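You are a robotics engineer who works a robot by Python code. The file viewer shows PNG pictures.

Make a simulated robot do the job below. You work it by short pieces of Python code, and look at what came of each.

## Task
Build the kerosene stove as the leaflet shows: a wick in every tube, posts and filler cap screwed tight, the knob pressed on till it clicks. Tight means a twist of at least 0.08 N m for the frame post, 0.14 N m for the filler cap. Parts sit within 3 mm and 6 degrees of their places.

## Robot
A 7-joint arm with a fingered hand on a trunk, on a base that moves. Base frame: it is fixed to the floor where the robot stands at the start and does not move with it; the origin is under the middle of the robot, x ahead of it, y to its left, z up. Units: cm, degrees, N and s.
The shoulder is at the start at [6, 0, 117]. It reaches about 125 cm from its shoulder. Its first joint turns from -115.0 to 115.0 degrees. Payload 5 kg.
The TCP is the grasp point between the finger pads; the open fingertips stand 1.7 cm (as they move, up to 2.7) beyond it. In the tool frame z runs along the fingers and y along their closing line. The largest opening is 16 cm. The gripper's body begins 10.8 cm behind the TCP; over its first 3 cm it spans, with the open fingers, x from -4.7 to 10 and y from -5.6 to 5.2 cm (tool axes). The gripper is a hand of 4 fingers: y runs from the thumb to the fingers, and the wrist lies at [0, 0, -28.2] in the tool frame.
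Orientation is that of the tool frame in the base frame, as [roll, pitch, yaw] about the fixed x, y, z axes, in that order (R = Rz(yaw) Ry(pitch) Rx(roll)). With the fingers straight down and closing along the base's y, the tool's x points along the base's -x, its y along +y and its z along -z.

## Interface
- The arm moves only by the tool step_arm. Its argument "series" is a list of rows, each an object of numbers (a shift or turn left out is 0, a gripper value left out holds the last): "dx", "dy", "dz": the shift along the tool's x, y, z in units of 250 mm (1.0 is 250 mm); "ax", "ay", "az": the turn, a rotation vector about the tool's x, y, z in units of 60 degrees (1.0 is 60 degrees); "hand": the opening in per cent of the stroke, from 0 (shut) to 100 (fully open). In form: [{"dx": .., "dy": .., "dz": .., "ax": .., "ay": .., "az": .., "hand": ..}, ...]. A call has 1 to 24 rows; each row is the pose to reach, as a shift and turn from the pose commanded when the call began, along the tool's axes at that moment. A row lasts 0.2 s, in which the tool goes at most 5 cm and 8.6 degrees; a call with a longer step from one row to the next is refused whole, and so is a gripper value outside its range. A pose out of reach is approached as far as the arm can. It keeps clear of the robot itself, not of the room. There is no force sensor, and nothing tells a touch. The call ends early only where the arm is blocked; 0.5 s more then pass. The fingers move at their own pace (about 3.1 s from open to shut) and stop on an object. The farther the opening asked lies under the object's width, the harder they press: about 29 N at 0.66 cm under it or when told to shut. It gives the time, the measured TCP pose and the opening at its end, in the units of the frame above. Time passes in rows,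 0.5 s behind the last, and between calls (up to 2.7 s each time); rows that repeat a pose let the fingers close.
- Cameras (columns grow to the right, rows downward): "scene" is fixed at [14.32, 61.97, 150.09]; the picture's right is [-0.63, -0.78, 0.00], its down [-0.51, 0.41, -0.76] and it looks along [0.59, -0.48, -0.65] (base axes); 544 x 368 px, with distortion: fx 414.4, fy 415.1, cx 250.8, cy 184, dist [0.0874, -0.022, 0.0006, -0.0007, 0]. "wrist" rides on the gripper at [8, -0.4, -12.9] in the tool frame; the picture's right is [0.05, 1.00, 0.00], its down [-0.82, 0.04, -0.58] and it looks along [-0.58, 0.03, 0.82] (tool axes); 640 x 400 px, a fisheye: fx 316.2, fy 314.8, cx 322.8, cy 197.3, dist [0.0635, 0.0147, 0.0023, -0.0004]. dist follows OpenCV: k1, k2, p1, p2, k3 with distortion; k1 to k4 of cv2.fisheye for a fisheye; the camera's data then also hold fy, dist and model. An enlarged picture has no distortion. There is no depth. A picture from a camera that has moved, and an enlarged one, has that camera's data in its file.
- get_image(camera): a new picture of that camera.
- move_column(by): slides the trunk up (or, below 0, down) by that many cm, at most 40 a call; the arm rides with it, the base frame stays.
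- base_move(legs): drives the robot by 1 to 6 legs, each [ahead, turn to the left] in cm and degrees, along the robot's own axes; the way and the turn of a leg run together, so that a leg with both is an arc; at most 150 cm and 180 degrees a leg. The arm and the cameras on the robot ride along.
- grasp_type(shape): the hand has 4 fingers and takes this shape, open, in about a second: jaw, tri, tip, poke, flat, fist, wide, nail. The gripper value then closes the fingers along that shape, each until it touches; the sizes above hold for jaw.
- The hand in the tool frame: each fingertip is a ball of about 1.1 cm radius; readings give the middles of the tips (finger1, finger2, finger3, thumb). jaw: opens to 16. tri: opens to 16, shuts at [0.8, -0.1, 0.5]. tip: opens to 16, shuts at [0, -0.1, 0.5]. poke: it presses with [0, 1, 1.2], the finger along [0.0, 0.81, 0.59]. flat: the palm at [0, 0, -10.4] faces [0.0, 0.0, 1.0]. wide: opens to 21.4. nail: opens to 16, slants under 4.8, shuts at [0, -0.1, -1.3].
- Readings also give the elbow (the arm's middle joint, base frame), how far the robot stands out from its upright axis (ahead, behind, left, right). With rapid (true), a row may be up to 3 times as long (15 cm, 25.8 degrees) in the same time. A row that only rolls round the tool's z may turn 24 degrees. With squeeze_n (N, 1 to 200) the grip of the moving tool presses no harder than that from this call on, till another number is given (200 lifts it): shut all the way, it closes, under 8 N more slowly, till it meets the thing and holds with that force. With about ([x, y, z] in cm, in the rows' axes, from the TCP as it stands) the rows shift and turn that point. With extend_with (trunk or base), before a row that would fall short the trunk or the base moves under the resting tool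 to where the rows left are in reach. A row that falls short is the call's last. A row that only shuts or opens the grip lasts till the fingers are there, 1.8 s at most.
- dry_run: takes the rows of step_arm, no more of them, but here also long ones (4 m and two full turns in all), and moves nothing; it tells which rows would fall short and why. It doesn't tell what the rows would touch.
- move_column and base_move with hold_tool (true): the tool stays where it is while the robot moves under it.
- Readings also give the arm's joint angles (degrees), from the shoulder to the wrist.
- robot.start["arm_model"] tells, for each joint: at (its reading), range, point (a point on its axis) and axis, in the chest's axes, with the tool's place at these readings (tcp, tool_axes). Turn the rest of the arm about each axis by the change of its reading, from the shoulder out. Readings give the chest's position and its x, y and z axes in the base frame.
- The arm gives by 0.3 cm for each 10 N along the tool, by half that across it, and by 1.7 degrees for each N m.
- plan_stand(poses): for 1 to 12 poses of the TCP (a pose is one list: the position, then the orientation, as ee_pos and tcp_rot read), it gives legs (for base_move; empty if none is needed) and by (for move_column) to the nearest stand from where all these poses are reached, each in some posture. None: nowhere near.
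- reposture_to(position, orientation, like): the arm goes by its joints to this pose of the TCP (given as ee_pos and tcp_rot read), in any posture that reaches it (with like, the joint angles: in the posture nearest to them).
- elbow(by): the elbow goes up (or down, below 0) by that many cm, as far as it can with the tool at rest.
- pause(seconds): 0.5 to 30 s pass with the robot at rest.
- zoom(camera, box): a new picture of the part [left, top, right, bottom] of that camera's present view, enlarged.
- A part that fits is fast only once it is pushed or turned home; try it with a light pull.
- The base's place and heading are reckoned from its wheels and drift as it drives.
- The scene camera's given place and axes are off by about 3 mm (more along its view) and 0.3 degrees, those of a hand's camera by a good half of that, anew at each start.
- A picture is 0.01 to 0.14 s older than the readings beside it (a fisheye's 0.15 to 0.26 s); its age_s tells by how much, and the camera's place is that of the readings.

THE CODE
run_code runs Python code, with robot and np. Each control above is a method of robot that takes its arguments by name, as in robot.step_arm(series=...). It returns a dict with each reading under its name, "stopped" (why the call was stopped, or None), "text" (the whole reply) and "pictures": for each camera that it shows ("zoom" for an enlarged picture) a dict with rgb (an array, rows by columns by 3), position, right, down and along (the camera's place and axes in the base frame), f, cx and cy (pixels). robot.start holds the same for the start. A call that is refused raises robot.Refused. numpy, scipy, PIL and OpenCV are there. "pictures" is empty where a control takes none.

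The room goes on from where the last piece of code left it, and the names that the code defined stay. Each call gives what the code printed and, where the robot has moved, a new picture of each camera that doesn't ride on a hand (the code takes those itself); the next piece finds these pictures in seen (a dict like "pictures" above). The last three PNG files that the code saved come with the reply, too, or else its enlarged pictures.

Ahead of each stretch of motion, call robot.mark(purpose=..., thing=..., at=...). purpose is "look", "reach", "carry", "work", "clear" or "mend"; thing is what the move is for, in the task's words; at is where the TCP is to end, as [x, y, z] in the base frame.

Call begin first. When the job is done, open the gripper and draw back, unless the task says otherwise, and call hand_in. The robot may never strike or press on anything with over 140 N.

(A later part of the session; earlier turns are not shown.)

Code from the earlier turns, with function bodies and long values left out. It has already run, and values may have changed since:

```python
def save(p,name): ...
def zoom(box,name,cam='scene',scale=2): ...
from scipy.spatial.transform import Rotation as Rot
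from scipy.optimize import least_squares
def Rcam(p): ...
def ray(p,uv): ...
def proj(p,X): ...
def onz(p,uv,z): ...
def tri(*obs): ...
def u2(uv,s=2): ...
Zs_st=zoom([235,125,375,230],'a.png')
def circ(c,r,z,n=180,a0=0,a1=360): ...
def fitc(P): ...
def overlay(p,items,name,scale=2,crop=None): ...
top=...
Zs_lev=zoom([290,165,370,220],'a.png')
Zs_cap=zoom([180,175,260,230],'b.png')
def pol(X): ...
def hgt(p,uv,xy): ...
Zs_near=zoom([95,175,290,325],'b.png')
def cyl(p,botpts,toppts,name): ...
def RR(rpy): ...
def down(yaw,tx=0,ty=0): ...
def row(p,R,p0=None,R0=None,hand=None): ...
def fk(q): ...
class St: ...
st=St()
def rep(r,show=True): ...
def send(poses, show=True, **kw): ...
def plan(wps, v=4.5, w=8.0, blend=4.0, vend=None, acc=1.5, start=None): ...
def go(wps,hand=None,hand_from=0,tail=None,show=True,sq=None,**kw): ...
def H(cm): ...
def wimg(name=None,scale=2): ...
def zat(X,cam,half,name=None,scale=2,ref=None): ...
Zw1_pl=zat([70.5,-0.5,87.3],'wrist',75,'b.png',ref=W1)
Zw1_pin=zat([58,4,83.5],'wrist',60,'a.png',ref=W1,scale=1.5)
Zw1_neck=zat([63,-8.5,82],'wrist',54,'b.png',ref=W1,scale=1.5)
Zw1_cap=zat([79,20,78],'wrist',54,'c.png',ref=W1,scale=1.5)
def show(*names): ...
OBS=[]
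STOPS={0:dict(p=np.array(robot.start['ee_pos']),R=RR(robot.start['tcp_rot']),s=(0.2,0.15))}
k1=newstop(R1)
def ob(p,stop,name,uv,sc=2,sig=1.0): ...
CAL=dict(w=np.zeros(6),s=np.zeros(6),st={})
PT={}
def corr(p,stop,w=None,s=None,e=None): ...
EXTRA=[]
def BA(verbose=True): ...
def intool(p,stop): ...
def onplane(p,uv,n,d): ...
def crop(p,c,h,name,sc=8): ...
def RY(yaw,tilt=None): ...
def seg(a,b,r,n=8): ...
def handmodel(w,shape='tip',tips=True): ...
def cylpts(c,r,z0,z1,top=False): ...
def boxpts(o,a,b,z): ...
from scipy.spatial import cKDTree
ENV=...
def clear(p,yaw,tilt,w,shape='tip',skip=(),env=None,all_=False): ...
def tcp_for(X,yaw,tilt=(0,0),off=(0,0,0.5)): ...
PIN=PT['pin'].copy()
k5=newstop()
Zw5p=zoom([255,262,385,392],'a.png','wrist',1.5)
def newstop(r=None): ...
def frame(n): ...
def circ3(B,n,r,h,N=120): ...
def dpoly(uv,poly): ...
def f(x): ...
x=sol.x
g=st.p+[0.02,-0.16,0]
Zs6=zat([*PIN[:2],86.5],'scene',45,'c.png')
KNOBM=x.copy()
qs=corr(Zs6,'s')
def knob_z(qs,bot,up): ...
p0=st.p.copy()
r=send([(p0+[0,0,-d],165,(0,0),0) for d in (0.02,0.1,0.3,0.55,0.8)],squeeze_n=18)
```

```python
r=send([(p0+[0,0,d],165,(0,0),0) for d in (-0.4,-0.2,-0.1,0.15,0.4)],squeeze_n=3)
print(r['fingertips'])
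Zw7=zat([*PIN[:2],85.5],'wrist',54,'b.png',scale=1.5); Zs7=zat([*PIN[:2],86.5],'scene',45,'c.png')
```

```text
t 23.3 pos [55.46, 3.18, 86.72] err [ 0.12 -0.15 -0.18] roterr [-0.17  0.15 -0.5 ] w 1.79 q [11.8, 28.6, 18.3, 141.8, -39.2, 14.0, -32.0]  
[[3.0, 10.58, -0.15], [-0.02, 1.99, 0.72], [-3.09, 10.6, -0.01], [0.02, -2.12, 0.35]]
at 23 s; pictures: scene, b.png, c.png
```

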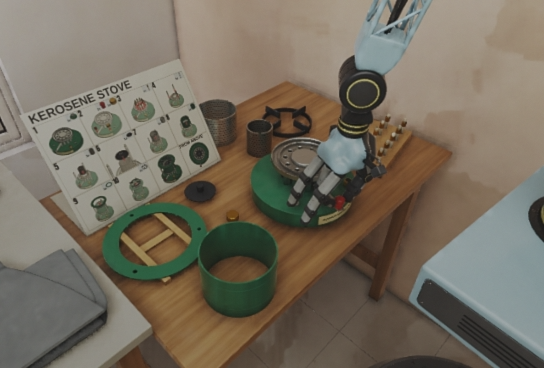

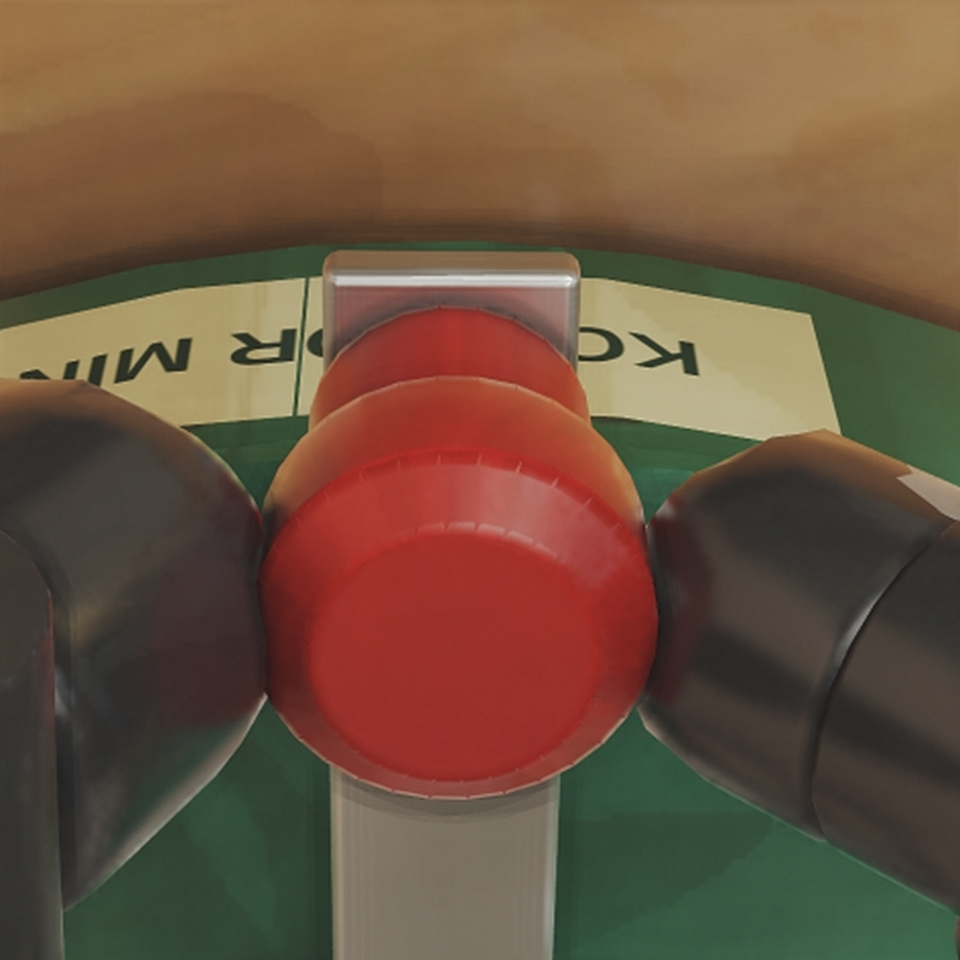

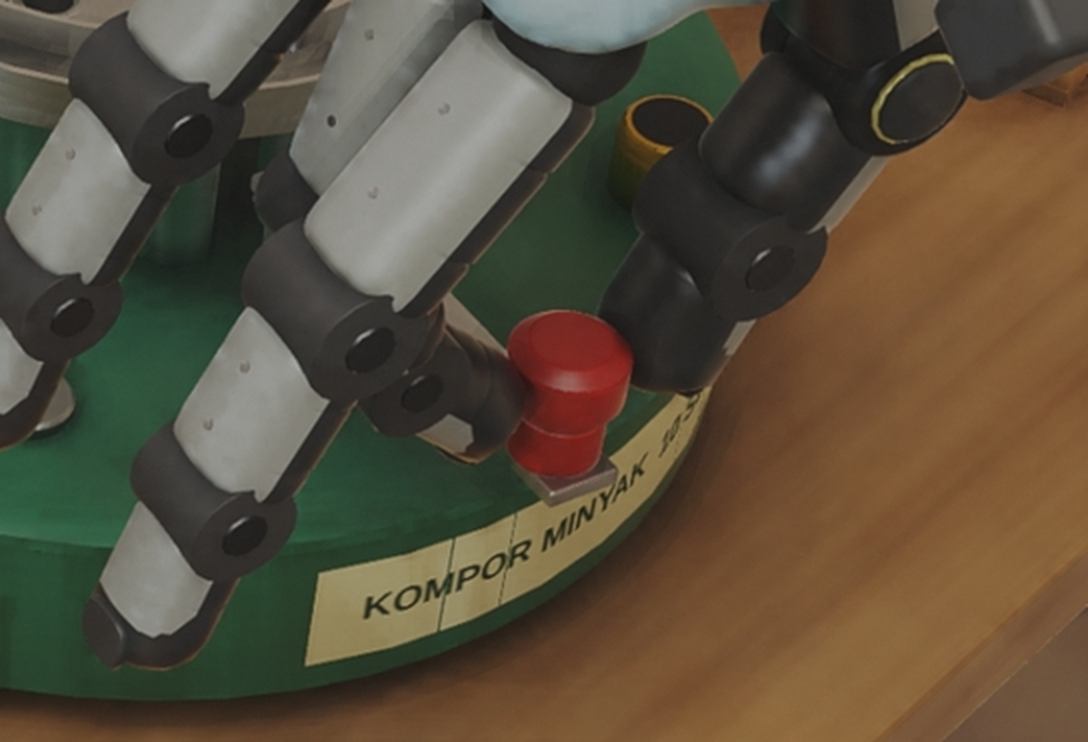

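```python
c,rr,sd=fitc([PT[f'h{i}'] for i in range(10)]); C=c; print(C,rr,{n:(pol(PT[n]),PT[n].round(2)) for n in ['sA','sB','neck','pin','sAw','cap','spr','h0']})
def fit_rz(data,r0,z0,c=None):
    def f(x):
        cc=C if c is None else c
        return np.concatenate([dpoly(uv,proj(q,circ3([cc[0],cc[1],x[1]],[0,0,1],x[0],0))) for q,uv in data])
    s=least_squares(f,[r0,z0]);return s.x,np.std(s.fun)
q1=corr(Zw1_pl,k1);q5=corr(Zw5p,k5)
print('rim outer top',fit_rz([(q1,u2([(42,620),(75,455),(180,290),(400,150),(690,97),(1000,150),(1200,280),(100,830),(300,1012),(700,1112),(1000,1045),(1200,910)])),(q5,u2([(0,210),(200,125),(480,91),(750,120),(940,195)],1.5))],8.3,88.2))
print('rim inner top',fit_rz([(q1,u2([(68,620),(100,450),(400,168),(690,115),(1000,170),(300,985),(700,1088),(1000,1020)])),(q5,u2([(200,138),(480,102),(750,132)],1.5))],8.1,88.2))
print('rim bottom',fit_rz([(q1,u2([(250,195),(450,85),(690,47),(950,85),(1150,200)])),(q5,u2([(0,105),(200,30),(480,0),(750,28),(940,90)],1.5))],8.3,86.8))
print('mid wall outer top',fit_rz([(q1,u2([(187,620),(260,400),(450,275),(690,239),(950,290),(1150,450),(1204,620),(1100,880),(700,1028),(330,910)])),(q5,u2([(100,305),(300,225),(480,208),(700,232),(900,320)],1.5))],6.4,88.2))
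print('mid wall inner top',fit_rz([(q1,u2([(212,620),(690,253),(1177,620),(700,1003),(350,890)])),(q5,u2([(300,235),(480,219),(700,243)],1.5))],6.2,88.2))
print('boss top',fit_rz([(q1,u2([(444,670),(520,540),(695,478),(870,540),(945,670),(870,800),(695,860),(520,800)])),(q5,u2([(222,545),(330,425),(485,397),(650,430),(742,545),(640,648),(485,680),(330,650)],1.5))],3.2,88.2))
print('boss bottom',fit_rz([(q1,u2([(428,620),(520,478),(695,422),(870,478),(958,620)])),(q5,u2([(206,480),(330,352),(485,322),(650,358),(762,480)],1.5))],3.4,87.4))
print('tank top',fit_rz([(corr(Zw1_neck,k1),u2([(232,830),(270,600),(380,395),(570,213),(770,115),(940,62)],1.5)),(corr(Zw1_pin,k1),u2([(100,368),(300,383),(560,480),(720,610),(860,830)],1.5)),(corr(Zs_st,'s'),u2(top))],13.4,81.4))
print('neck bottom',fit_rz([(corr(Zw1_neck,k1),u2([(590,325),(620,292),(665,282),(715,302),(745,360)],1.5)),(corr(Zs_lev,'s'),u2([(722,265),(735,295),(778,311),(820,298),(837,270)]))],1.1,81.4,PT['neck']))
print('cap bottom',fit_rz([(corr(Zw1_cap,k1),u2([(404,235),(430,180),(490,153),(545,162)],1.5))],1.55,76,PT['cap']))
print('cap top',fit_rz([(corr(Zw1_cap,k1),u2([(430,280),(470,220),(530,203),(580,215),(594,250),(560,305),(495,327),(445,312)],1.5)),(corr(Zs_cap,'s'),u2([(634,535),(660,572),(712,584),(770,568),(794,530),(770,486),(716,472),(660,487)]))],1.5,77.8,PT['cap']))
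```

```text
[70.08 -0.01] 4.804315918085466 {'sA': ((10.1, 125.3), array([64.24,  8.23, 82.99])), 'sB': ((10.08, -114.6), array([65.87, -9.17, 82.99])), 'neck': ((11.39, -144.6), array([60.78, -6.6 , 83.23])), 'pin': ((15.21, 167.3), array([55.24,  3.35, 85.07])), 'sAw': ((10.13, 125.3), array([64.22,  8.26, 81.75])), 'cap': ((20.22, 78.8), array([74.  , 19.83, 77.62])), 'spr': ((26.81, 51.1), array([86.91, 20.86, 78.88])), 'h0': ((4.79, 5.3), array([74.85,  0.44, 87.47]))}
rim outer top (array([ 8.29, 88.32]), np.float64(2.3909616362450254))
rim inner top (array([ 8.  , 88.17]), np.float64(1.3619728710875025))
rim bottom (array([ 8.29, 86.98]), np.float64(3.284636538620268))
mid wall outer top (array([ 6.54, 88.34]), np.float64(3.082818935601907))
mid wall inner top (array([ 6.18, 88.17]), np.float64(0.7555001863068213))
boss top (array([ 3.17, 88.33]), np.float64(1.660761488113677))
boss bottom (array([ 3.46, 87.6 ]), np.float64(1.3514262896979037))
tank top (array([13.5 , 81.12]), np.float64(1.5261120916820408))
neck bottom (array([ 1.05, 81.5 ]), np.float64(1.0823581699654587))
cap bottom (array([ 1.54, 76.07]), np.float64(0.47509791439691595))
cap top (array([ 1.49, 77.61]), np.float64(0.896784694464313))
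at 23 s; pictures: none, as the robot has not moved
```

```python
ZT=76.05
def handmodel(w,shape='tip',curl=(0,1)):
    f=min(w,8)/4.68
    th=[(0,-3.8,-10.5),(0,-5.02-1.37*f,-4.67-0.9*f),(0,-2.35-2.0*f,-1.52-0.6*f),(0,-1.3-w/2,0.4)]
    fi=lambda x:[(x,2.8,-11),(x,4.57+1.17*f,-4.92-0.65*f),(x,2.83+1.95*f,-1.22-0.67*f),(x,1.1+w/2,0.6)]
    def idle(x):
        out=[]
        for c in curl:
            a=np.radians(12*c); Rm=np.array([[np.cos(a),-np.sin(a)],[np.sin(a),np.cos(a)]])
            out.append([(x,*(np.array([2.8,-11])+Rm@(np.array(v)-[2.8,-11]))) for v in [(2.8,-11),(7.1,-6.9),(9.7,-4.1),(12.3,-1.35)]])
        return out
    ch=[(th,(1.6,1.5,1.3)),(fi(0),(1.45,1.3,1.1))]
    for x,act in ((3,shape in('jaw','tri')),(-3,shape=='jaw')):
        ch+=[(c,(1.45,1.3,1.15)) for c in ([fi(x)] if act else idle(x))]
    Sx=[]
    for c,rs in ch:
        for i in range(3): Sx+=seg(c[i],c[i+1],rs[i])
    for x in (-2.5,0,2.5):
        for y in (-3,0,3):
            for z in (-13,-16,-19): Sx.append((x,y,z,2.6))
    Sx+=seg((5,-0.4,-14),(8.3,-0.4,-13.5),2.2,3)+seg((0,0,-21),(0,0,-30),4.2,4)
    return np.array(Sx)
TREES={}
def clear(p,yaw,tilt,w,shape='tip',skip=(),curl=(0,0.8),lim=2.5):
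    M=handmodel(w,shape,curl); X=RY(yaw,tilt).apply(M[:,:3])+np.array(p); out={}
    for k,P in ENV.items():
        if k in skip: continue
        if k not in TREES or TREES[k][0] is not P: TREES[k]=(P,cKDTree(P))
        d,_=TREES[k][1].query(X); out[k]=round(float((d-M[:,3]).min()),2)
    return {k:v for k,v in out.items() if v<lim}
def pathclear(pl,w,**kw):
    out={}
    for p,y,t in pl:
        for k,v in clear(p,y,t,w,**kw).items(): out[k]=min(out.get(k,9),v)
    return out
ENV['plate']=np.vstack([cylpts(C,8.3,87,88.3),cylpts(C,6.5,87.5,88.3),cylpts(C,3.2,87.5,88.3,True)])
ENV['platefloor']=np.vstack([circ(C,r,87.45,int(r*15)) for r in np.arange(3.4,8.1,0.3)])
ENV['tank']=np.vstack([cylpts(C,13.5,76,81.1)]+[circ(C,r,81.5,int(r*15)) for r in np.arange(5,13,0.4)])
ENV['knob']=cylpts(PT['pin'],1.15,84,86.8,True)
ENV['lever']=boxpts((54.4,4.3),(9,-2),(-0.33,-1.45),84)
ENV['studs']=np.vstack([cylpts(PT[n],0.3,81.7,83) for n in ('sA','sB')])
ENV['spr']=np.vstack([cylpts(PT['spr'],4.15,76.8,77.05,True),cylpts(PT['spr'],0.9,77,78.9,True)])
ENV['leaflet']=np.array([[*(np.array([95.3,8.2])+s*np.array([-0.098,0.995])+t*0.42*np.array([0.995,0.098])),76+t*0.91] for s in np.arange(0,42.5,0.7) for t in np.arange(0,30.5,0.7)])
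for i in range(10): ENV[f'w{i}']=np.vstack([cylpts(PT[f'w{i}'],0.6,79,82.7),cylpts(PT[f'w{i}'],0.4,82.7,83.9,True)])
for i in range(3): ENV[f'p{i}']=cylpts(PT[f'p{i}'],0.65,79,94.7,True)
ENV['inner']=cylpts((92.2,-3.8),3.85,76,84.5);ENV['outer']=cylpts((106,1.2),6,76,85.5)
ENV['wall']=np.array([[x,-50.75+(x-50.25)*0.095,z] for x in np.arange(40,120,1.) for z in np.arange(76,130,1.)])
for yaw in range(45,110,5): print('pick',yaw,clear([*PT['cap'][:2],77.8],yaw,(0,0),4.4,curl=(0,0.5)))
NK=PT['neck']
for a,b in ((0,0),(15,0),(25,0),(35,0),(45,0)):
    ok=[]
    for yaw in range(-50,130,5):
        c=clear(tcp_for([NK[0],NK[1],83.0],yaw,(a,b)),yaw,(a,b),4.2,skip=('tank',))
        if min(c.values(),default=3)>0.25: ok.append(yaw)
    print(a,b,ok)
```

```text
pick 45 {'tank': -0.83, 'spr': 2.33}
pick 50 {'tank': -0.05, 'spr': 1.4}
pick 55 {'tank': 0.73, 'spr': 0.56}
pick 60 {'tank': 1.52, 'spr': 0.03}
pick 65 {'tank': 2.31, 'spr': 0.02}
pick 70 {'spr': 0.01}
pick 75 {'spr': -0.64}
pick 80 {'spr': -0.86}
pick 85 {'spr': -0.79}
pick 90 {'spr': 0.03}
pick 95 {'spr': 0.01}
pick 100 {'ring': 1.83, 'spr': -0.14}
pick 105 {'ring': 0.84, 'spr': -0.84}
0 0 [10, 15, 20, 25, 30, 35, 40]
15 0 [0, 5, 10, 15, 20, 25, 30, 35, 40, 45, 50]
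25 0 [-10, -5, 0, 5, 10, 15, 20, 25, 30, 35, 40, 45, 50, 55, 60]
35 0 [-15, -10, -5, 0, 5, 10, 15, 20, 25, 30, 35, 40, 45, 50, 55, 60]
45 0 [-25, -20, -15, -10, -5, 0, 5, 10, 15, 20, 25, 30, 35, 40, 45, 50, 55, 60, 65]
at 23 s; pictures: none, as the robot has not moved
```

```python
CP=PT['cap'].copy()
robot.mark(purpose='reach',thing='filler cap',at=[CP[0],CP[1],77.8])
wps=[(st.p+[0,0,5.5],165),([CP[0]-1,CP[1],93],62),([CP[0],CP[1],82],55)]
pl=plan(wps,blend=[2.5,4],vend=1.0)
print(pathclear(pl,4.6,skip=('knob','lever')))
r=send([(st.p,165,(0,0),H(4.8))]+[(p,y,t,H(4.8)) for p,y,t in pl])
print(r['fingertips'])
k8=newstop(); W8=wimg('a.png'); Zw8=zat(CP,'wrist',54,'b.png',ref=W8,scale=1.5)
```

```text
{'tank': 1.18}
t 28.9 pos [74.22, 19.84, 81.91] err [ 0.22  0.01 -0.09] roterr [ 0.12  0.16 -0.3 ] w 4.65 q [-17.4, 44.0, 1.6, 110.6, -2.3, 25.6, 55.9]  
[[2.96, 12.54, -1.55], [0.03, 3.29, 0.68], [-3.01, 12.19, -1.23], [0.07, -3.56, 0.42]]
at 29 s; pictures: scene, a.png, b.png
```

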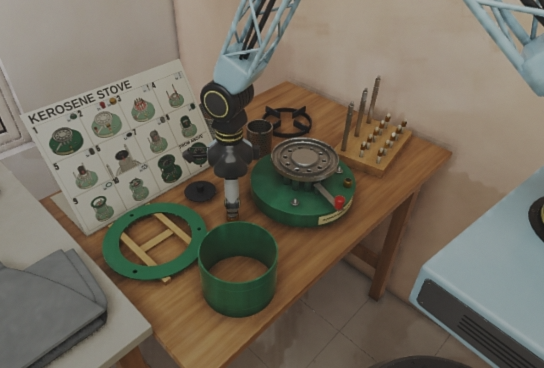

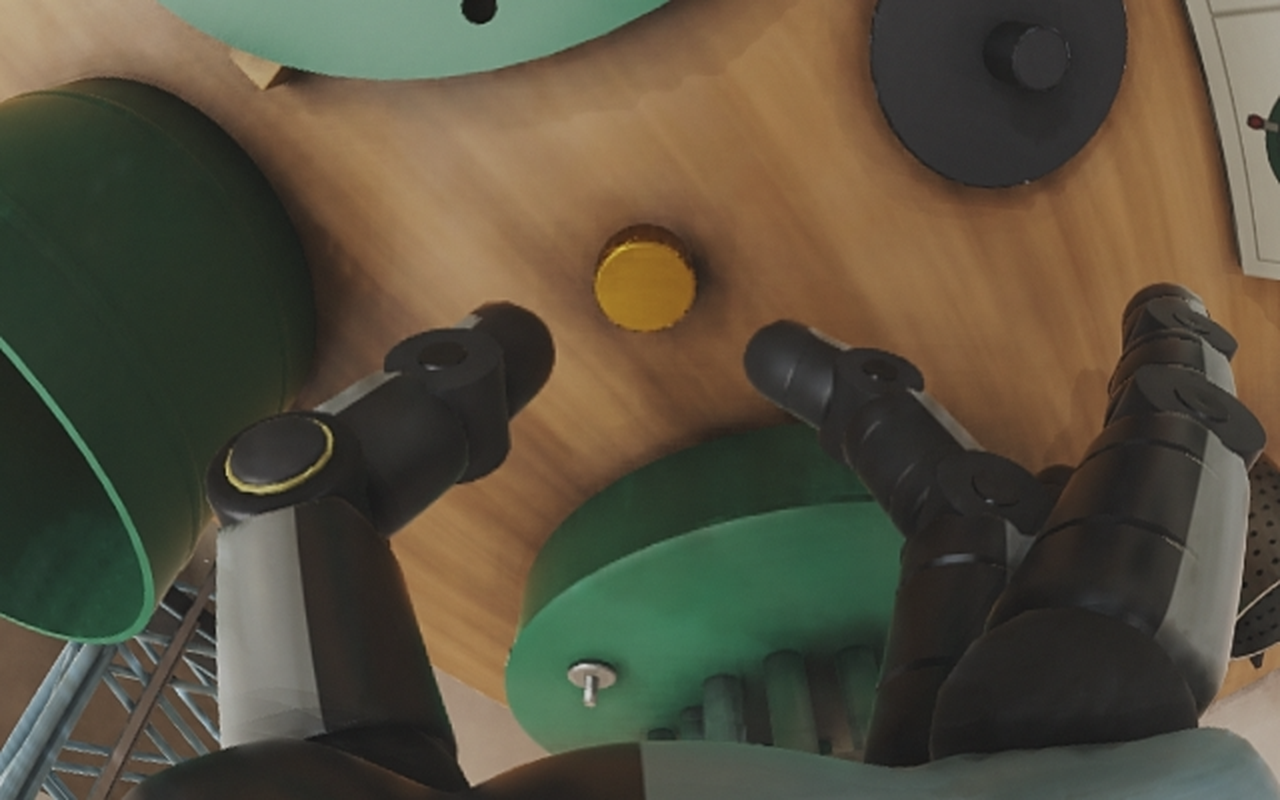

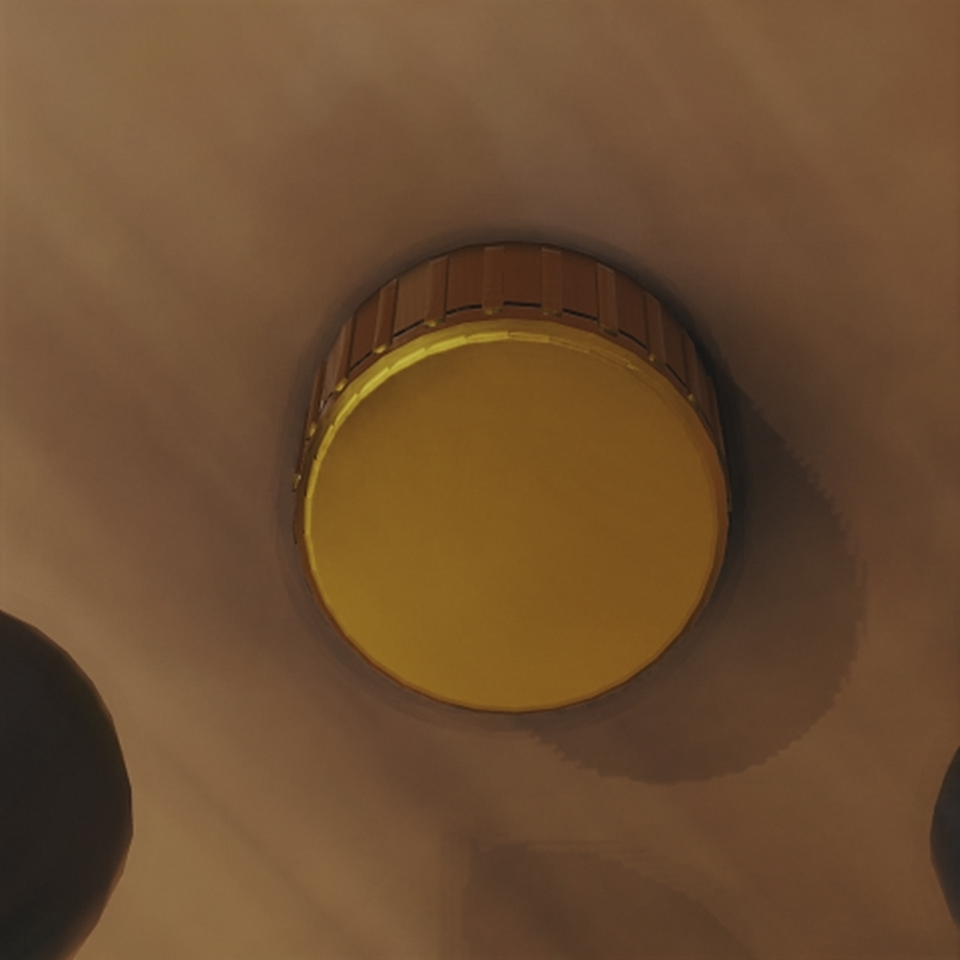

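```python
Zw8a=zat(PT['sA'],'wrist',54,'a.png',ref=W8,scale=1.5)
Zw8b=zat(PT['spr'],'wrist',70,'b.png',ref=W8,scale=1.5)
Zw8c=zoom([186,0,294,108],'c.png','wrist',1.5)
q=corr(Zw8,k8)
pts=u2([(311,520),(345,410),(420,352),(510,334),(620,362),(695,440),(716,525),(680,630),(600,692),(510,709),(400,680),(330,605)],1.5)
cc=fitc(onz(q,pts,77.62));print(cc); uvcap=proj(q,[*cc[0],77.62])[0]
```

```text
(array([74.11, 19.82]), np.float64(1.4326551048486371), np.float64(0.010386468703296677))
at 29 s; pictures: a.png, b.png, c.png
```

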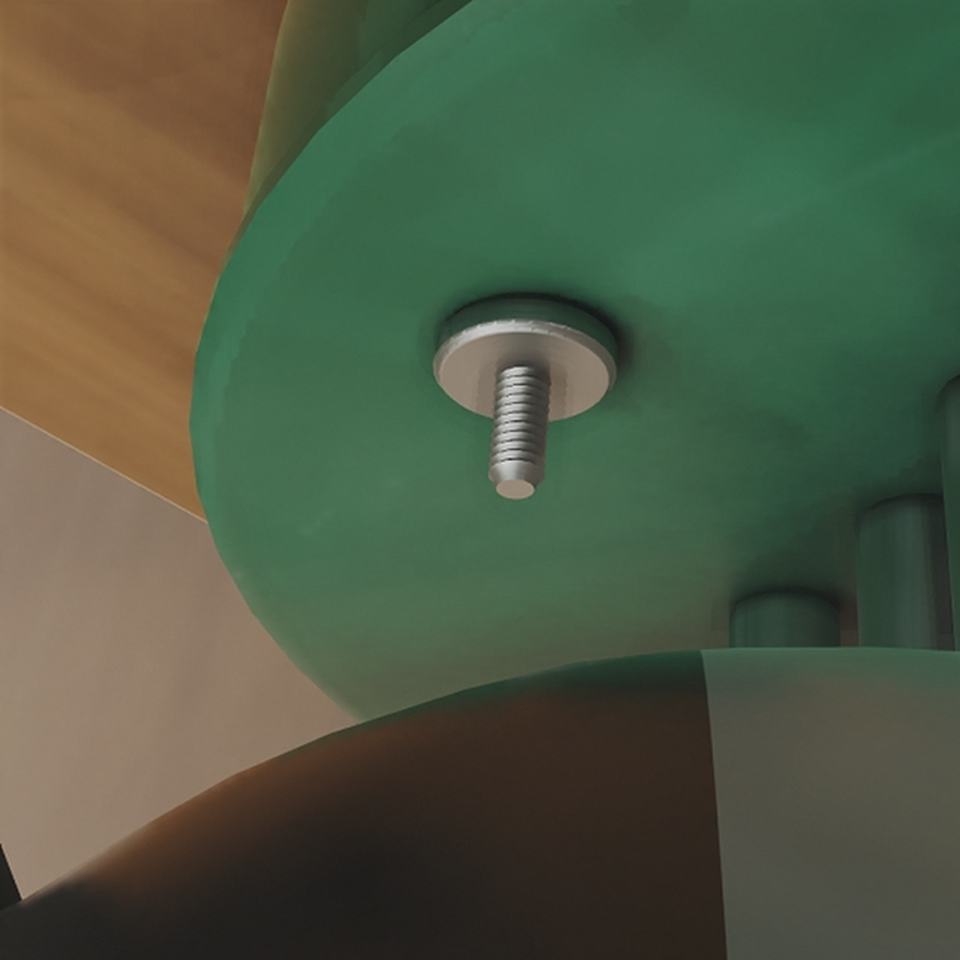

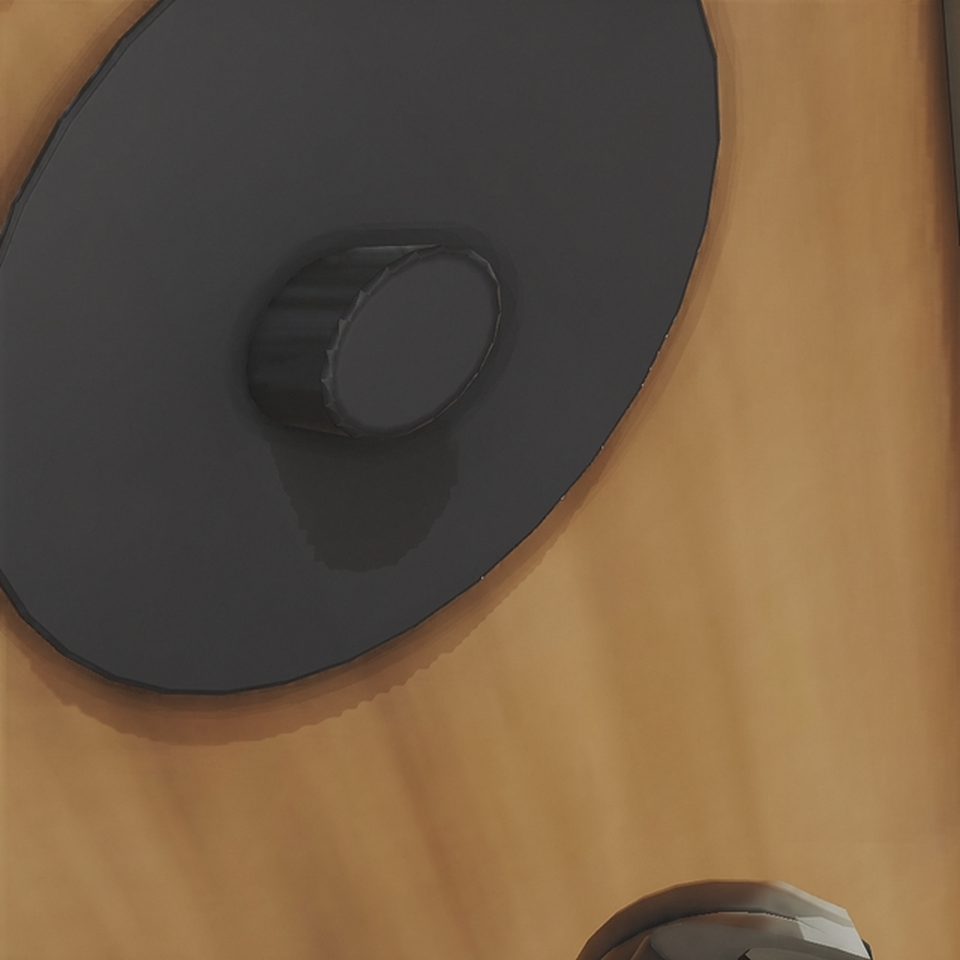

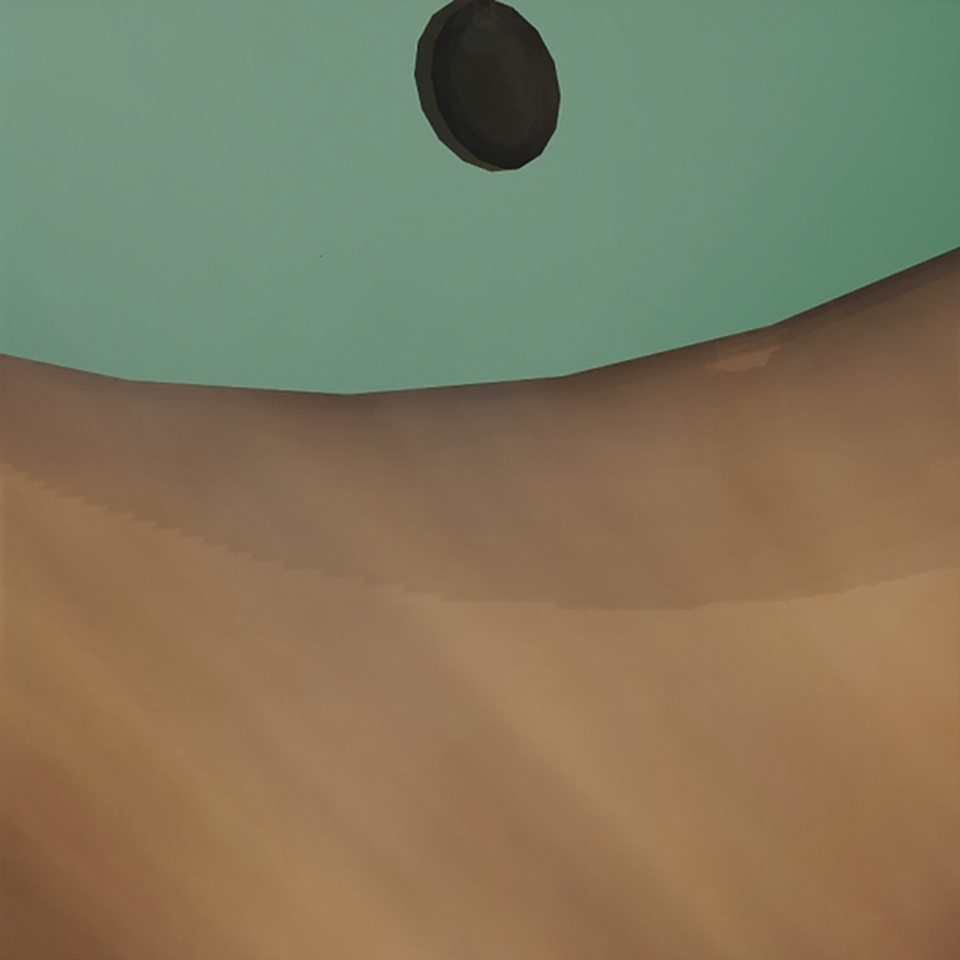

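```python
OBS.append((Zw8,k8,'cap',uvcap,1.0))
ob(Zw8a,k8,'sA',(515,489),1.5);ob(Zw8a,k8,'sAw',(524,378),1.5,1.5)
q=corr(Zw8b,k8);cc=fitc(onz(q,u2([(335,385),(360,305),(415,258),(460,252),(497,300),(480,365),(430,420),(380,435),(345,418)],1.5),78.9));print(cc);OBS.append((Zw8b,k8,'spr',proj(q,[*cc[0],78.9])[0],1.5))
ob(Zw8c,k8,'rgC',(488,84),1.5,1.5);ob(Zs_near,'s','rgC',(572,268))
EXTRA.append(lambda P:(P['rgA'][2]-P['rgC'][2])/0.02)
BA(); print({n:PT[n] for n in ['cap','neck','sA','sB','pin','spr','h0','w0','rk0b','knob','rgA','rgB','rgC']})
def truepose(k):
    e=CAL['st'].get(k,np.zeros(6)); return STOPS[k]['p']+e[:3],Rot.from_rotvec(np.radians(e[3:]))*STOPS[k]['R']
for k in STOPS:
    if 'cmd' in STOPS[k]:
        p,R=truepose(k); print(k,'true-cmd',p-STOPS[k]['cmd'][0],(R*STOPS[k]['cmd'][1].inv()).as_rotvec(degrees=True))
p,R=truepose(k8); print('cap in tool',R.inv().apply(PT['cap']-p))
```

```text
(array([86.79, 20.81]), np.float64(0.8164733190507646), np.float64(0.014664478642444845))
cost 32.819495936607524 n 151 
w [ 0.26 -0.12 -0.02  0.06  0.27  0.01] [0.05 0.06 0.14 0.08 0.09 0.1 ] 
s [-0.11  0.54 -0.09  0.01 -0.04 -0.14] [0.17 0.14 0.2  0.08 0.11 0.08]
0 [ 0.01  0.13 -0.07  0.02  0.02  0.03]
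1 [ 0.09 -0.09  0.   -0.09 -0.01 -0.01]
2 [-0.04 -0.02 -0.   -0.01 -0.03  0.01]
3 [-0.02  0.   -0.   -0.    0.    0.02]
4 [ 0.03 -0.04  0.    0.01  0.02 -0.05]
5 [-0.06  0.09 -0.08  0.1   0.07 -0.03]
7 [ 0.    0.01  0.09  0.01 -0.    0.04]
big [('lv1', 5, array([ 2.7, -1.6]))]
{'cap': array([74.05, 19.78, 77.5 ]), 'neck': array([60.76, -6.66, 83.17]), 'sA': array([64.23,  8.2 , 82.91]), 'sB': array([65.86, -9.24, 82.92]), 'pin': array([55.22,  3.31, 85.01]), 'spr': array([86.89, 20.79, 78.81]), 'h0': array([74.84,  0.37, 87.41]), 'w0': array([ 63.53, -23.24,  83.82]), 'rk0b': array([ 60.52, -21.58,  76.07]), 'knob': array([55.29, 44.56, 78.56]), 'rgA': array([89.12, 39.31, 77.75]), 'rgB': array([73.21, 46.49, 77.75]), 'rgC': array([74.94, 29.02, 77.75])}
1 true-cmd [ 0.02 -0.12 -0.02] [-0.19  0.09 -0.01]
2 true-cmd [-0.07  0.04 -0.1 ] [-0.29 -0.03 -0.19]
3 true-cmd [-0.02  0.06 -0.09] [-0.22 -0.23 -0.28]
4 true-cmd [ 0.05 -0.2   0.01] [-0.06 -0.06 -0.05]
5 true-cmd [-0.08 -0.02 -0.04] [-0.07  0.22  0.17]
6 true-cmd [ 0.1  -0.13  0.01] [-0.19  0.05 -0.3 ]
7 true-cmd [0.23 0.02 0.  ] [ 0.13  0.16 -0.26]
cap in tool [-0.16 -0.09  4.5 ]
at 29 s; pictures: none, as the robot has not moved
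```

```python
def relmove(X,k,off):
    # commanded position that puts world point X at tool offset off, given the estimated true pose at stop k
    p,R=truepose(k); return STOPS[k]['cmd'][0]+(np.array(X)-R.apply(off)-p)
g=relmove(PT['cap'],k8,[0,0,0.2]); print(g)
r=go([(g+[0,0,2],55),(g,55)],hand=H(4.2),v=1.5,vend=0.6,blend=1,tail=[H(4.2),0],sq=4)
print(r['fingertips'])
k9=newstop(); Zw9=zat(CP,'wrist',60,'b.png',scale=1.5)
```

```text
[73.82 19.76 77.7 ]
t 30.8 pos [73.89, 19.74, 77.83] err [ 0.07 -0.02  0.13] roterr [ 0.2   0.11 -0.2 ] w 3.47 q [-17.1, 48.0, 2.0, 110.1, -3.7, 22.0, 57.0]  
[[2.96, 12.54, -1.55], [-0.03, 2.65, 0.53], [-3.04, 12.48, -1.53], [0.03, -3.0, 0.37]]
at 31 s; pictures: scene, b.png
```

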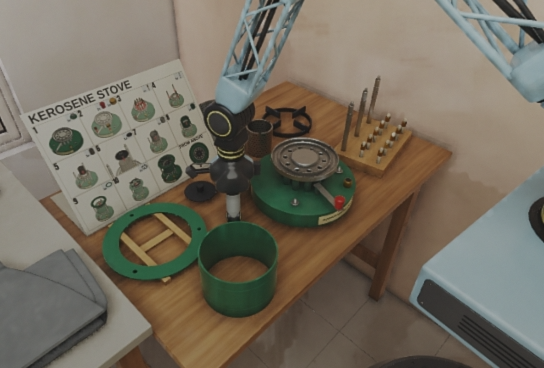

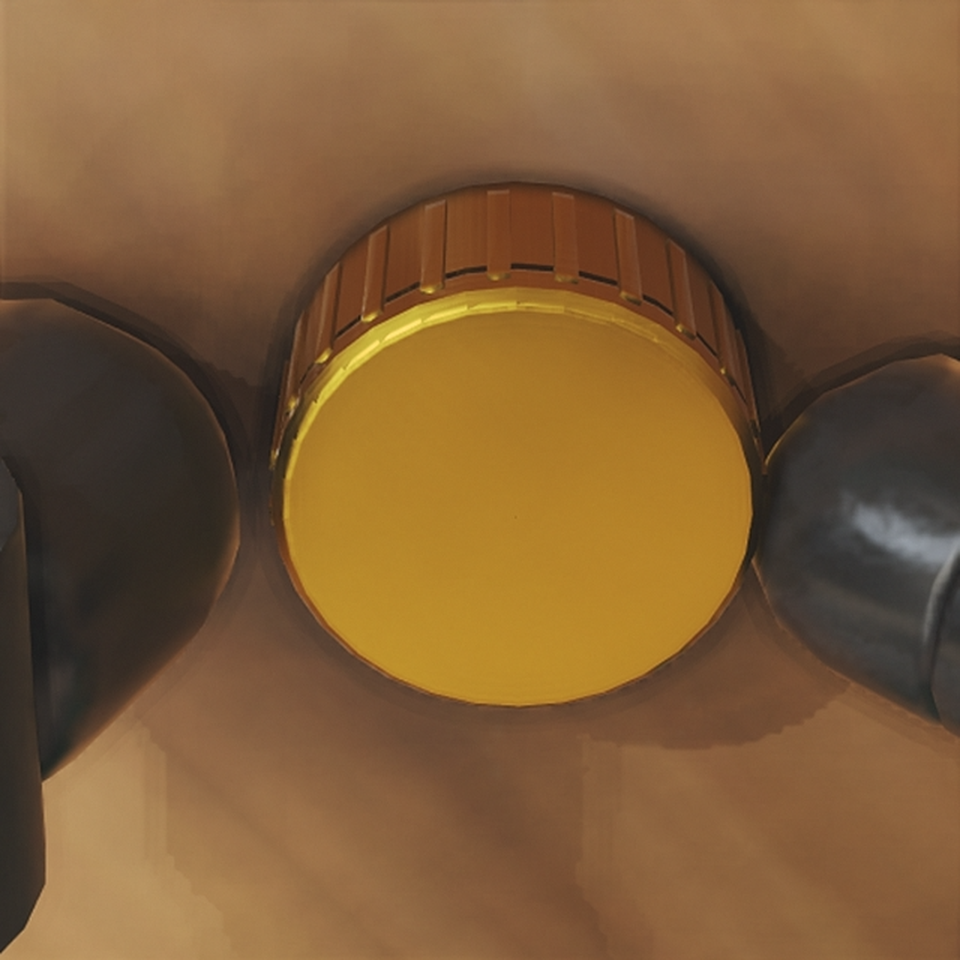

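```python
g=st.p+[0,0,0.2]
r=send([(g,55,(0,0),0)]*3,squeeze_n=5)
print(r['fingertips'])
k9=newstop(); Zw9=zat(CP,'wrist',60,'b.png',scale=1.5)
```

```text
t 32.0 pos [73.89, 19.76, 77.85] err [ 0.07  0.   -0.05] roterr [ 0.17  0.25 -0.2 ] w 2.77 q [-17.1, 48.0, 2.0, 110.1, -3.6, 22.1, 57.0]  
[[3.02, 10.94, -0.14], [0.01, 2.24, 0.62], [-2.94, 10.9, -0.22], [0.03, -2.69, 0.45]]
at 32 s; pictures: scene, b.png
```

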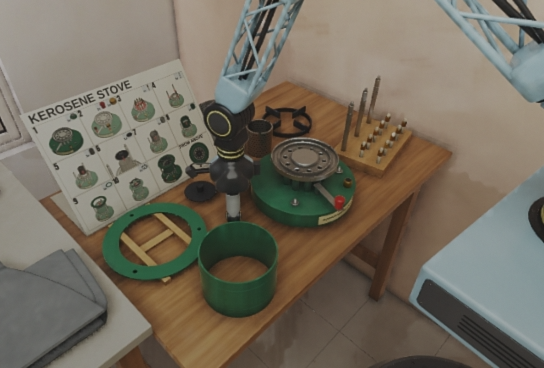

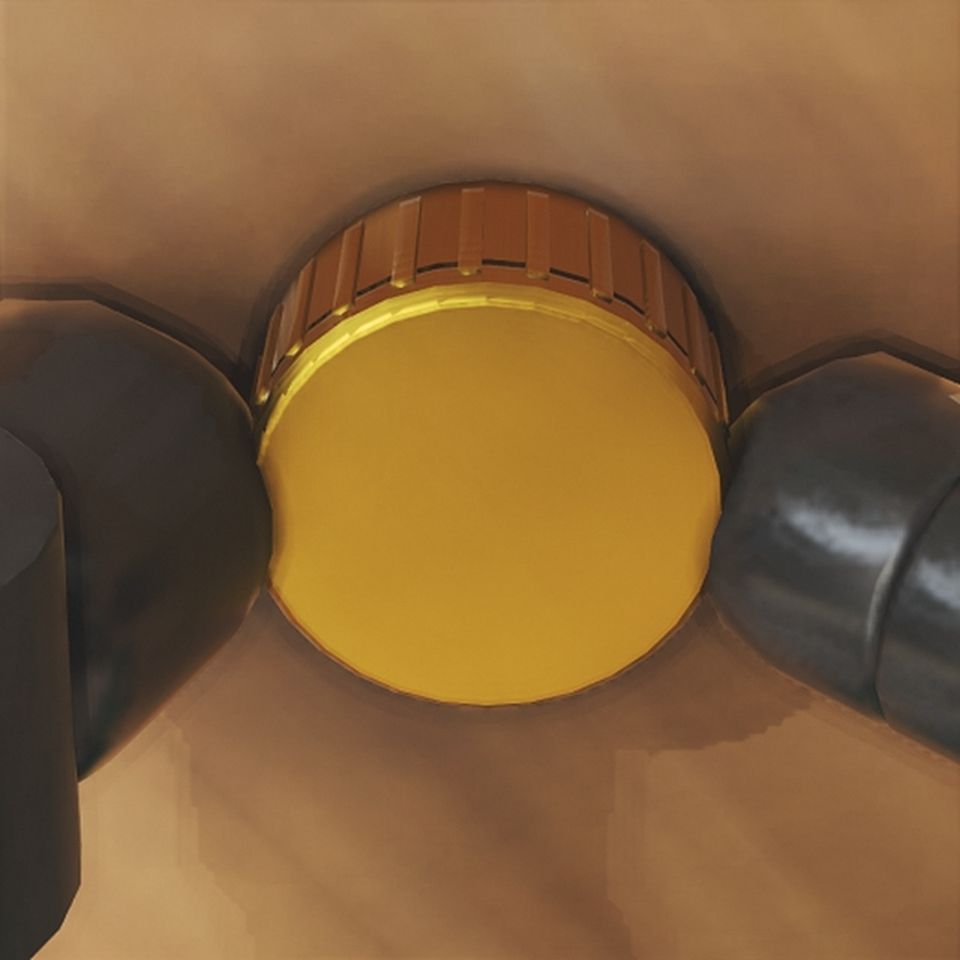

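```python
NK=PT['neck'].copy()
robot.mark(purpose='carry',thing='filler cap',at=[NK[0],NK[1],84.2])
wps=[(st.p+[0,0,14.5],55),([NK[0]-0.5,NK[1]-0.5,92.5],38),([NK[0],NK[1],86.0],38)]
pl=plan(wps,blend=[4,2.5],vend=0.8,acc=1.0)
print(pathclear(pl,2.8))
r=send([(p,y,t,0) for p,y,t in pl])
print(r['fingertips'])
k10=newstop(); W10=wimg('a.png'); Zw10=zat([*NK[:2],85],'wrist',60,'b.png',ref=W10,scale=1.5); Zs10=zat([*NK[:2],85],'scene',45,'c.png')
```

```text
{'tank': 0.71, 'spr': 1.01, 'plate': 2.02}
t 35.4 pos [60.94, -6.76, 86.05] err [ 0.18 -0.1   0.05] roterr [-0.16 -0.12 -0.2 ] w 2.69 q [7.5, 30.9, -1.0, 134.1, 1.5, 15.1, 42.2]  
[[2.93, 10.66, 0.03], [0.01, 2.24, 0.62], [-3.0, 10.0, 0.16], [0.03, -2.69, 0.45]]
at 35 s; pictures: scene, a.png, b.png, c.png
```

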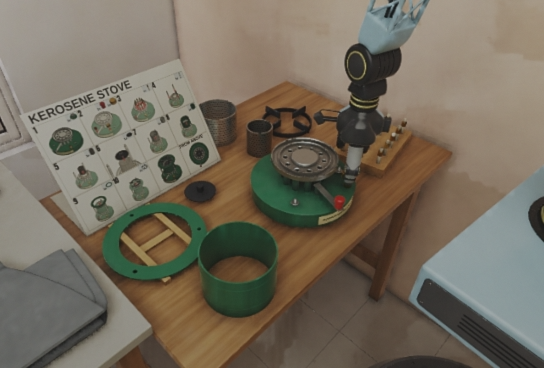

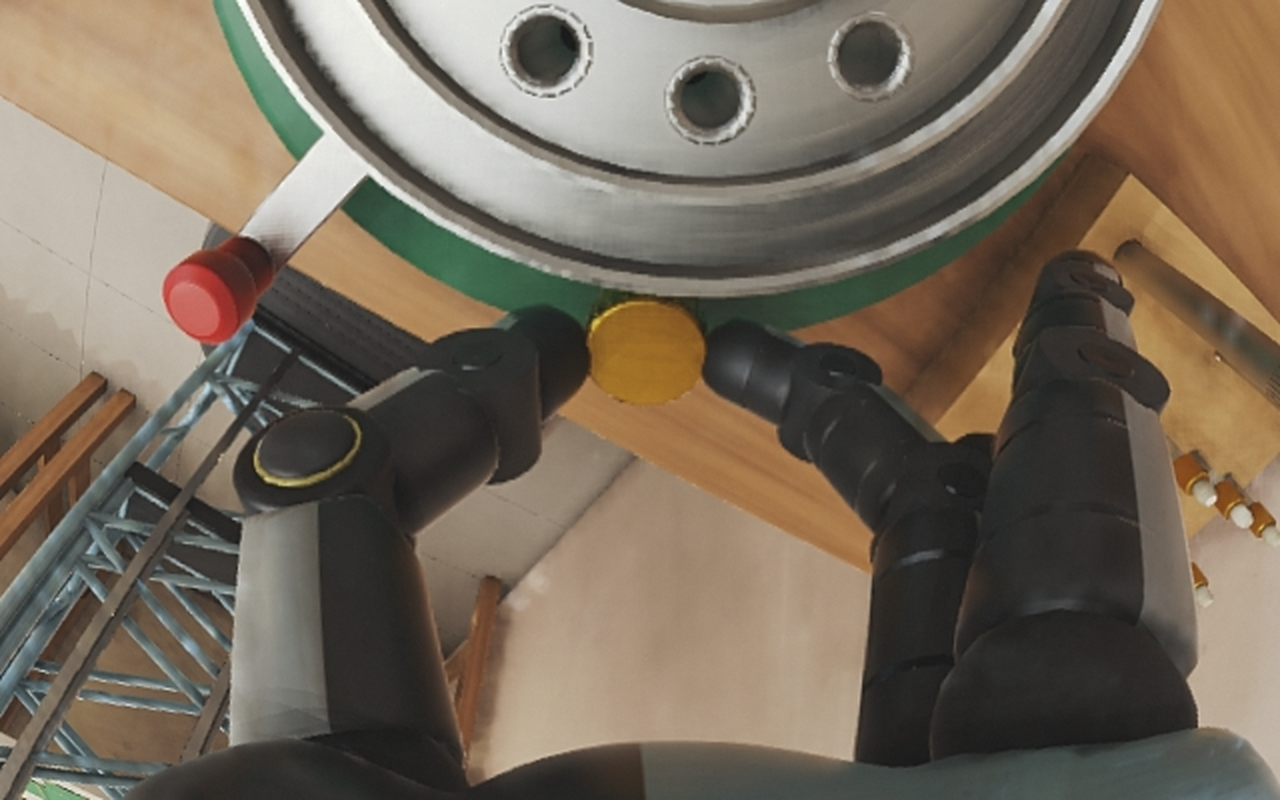

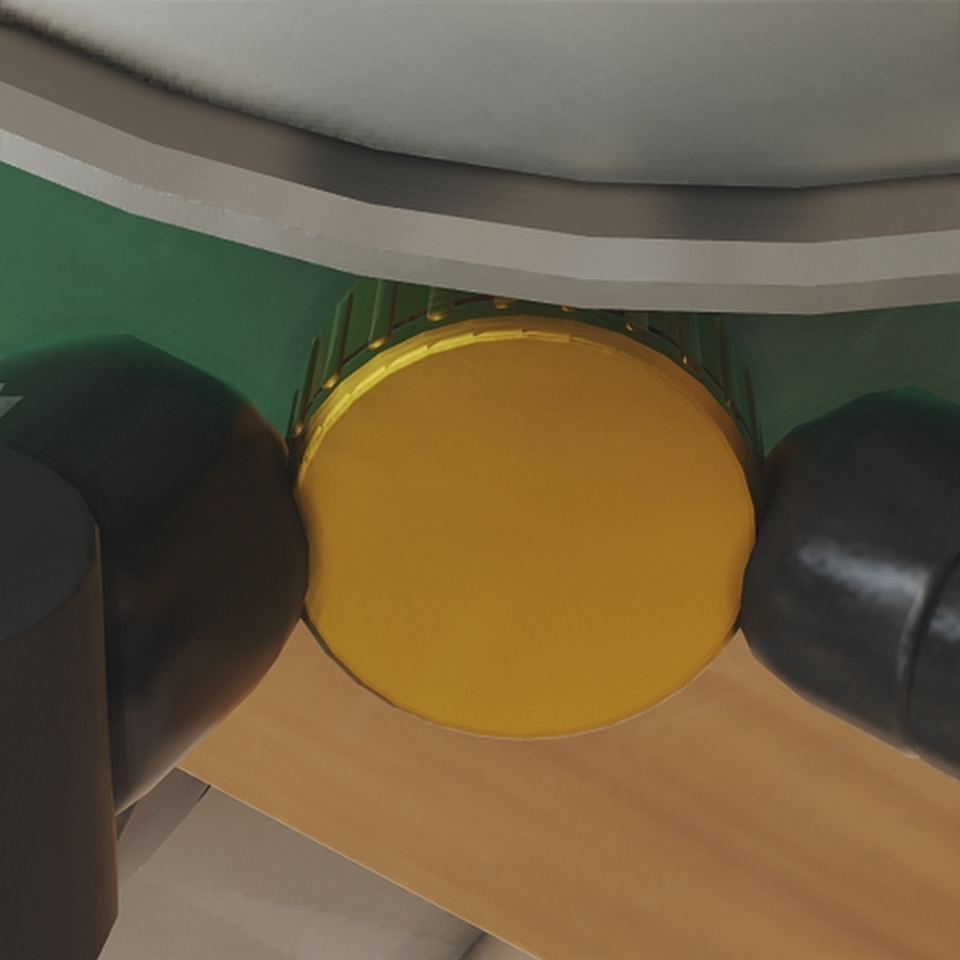

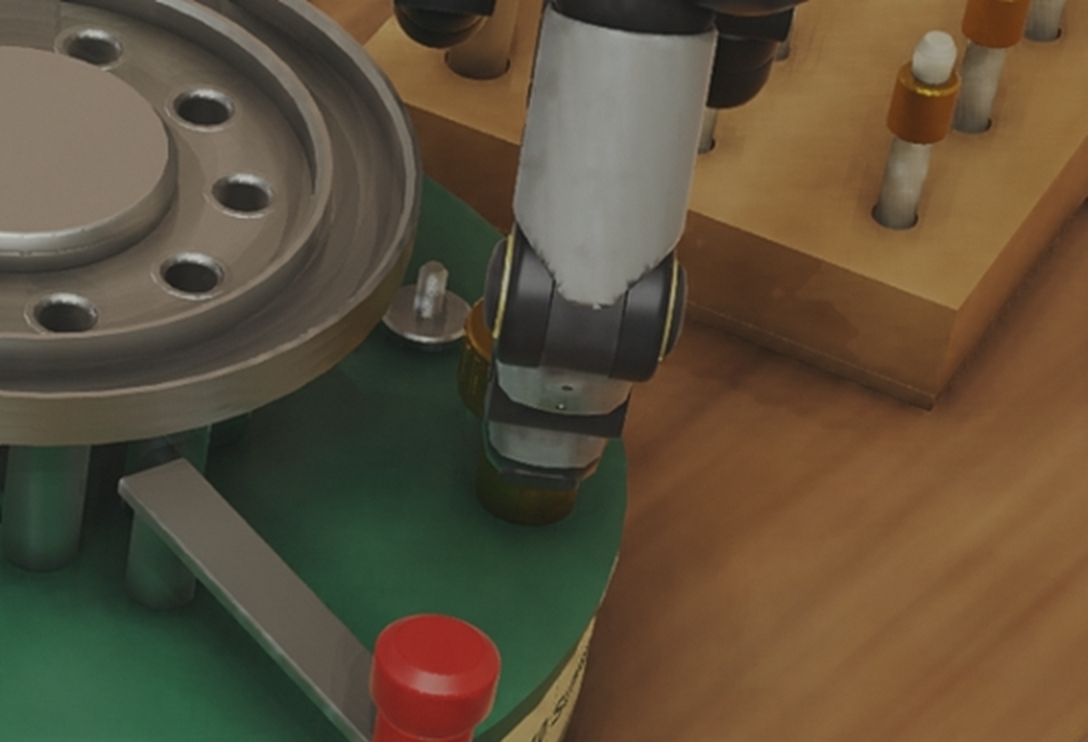

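```python
Zw10a=zoom([245,0,385,100],'a.png','wrist',1.5)
Zw10b=zoom([385,0,493,80],'b.png','wrist',1.5)
Zw10c=zoom([55,95,163,203],'c.png','wrist',1.5)
print(Zw10a['rgb'].shape,Zw10b['rgb'].shape)
```

```text
(640, 640, 3) (640, 640, 3)
at 35 s; pictures: a.png, b.png, c.png
```

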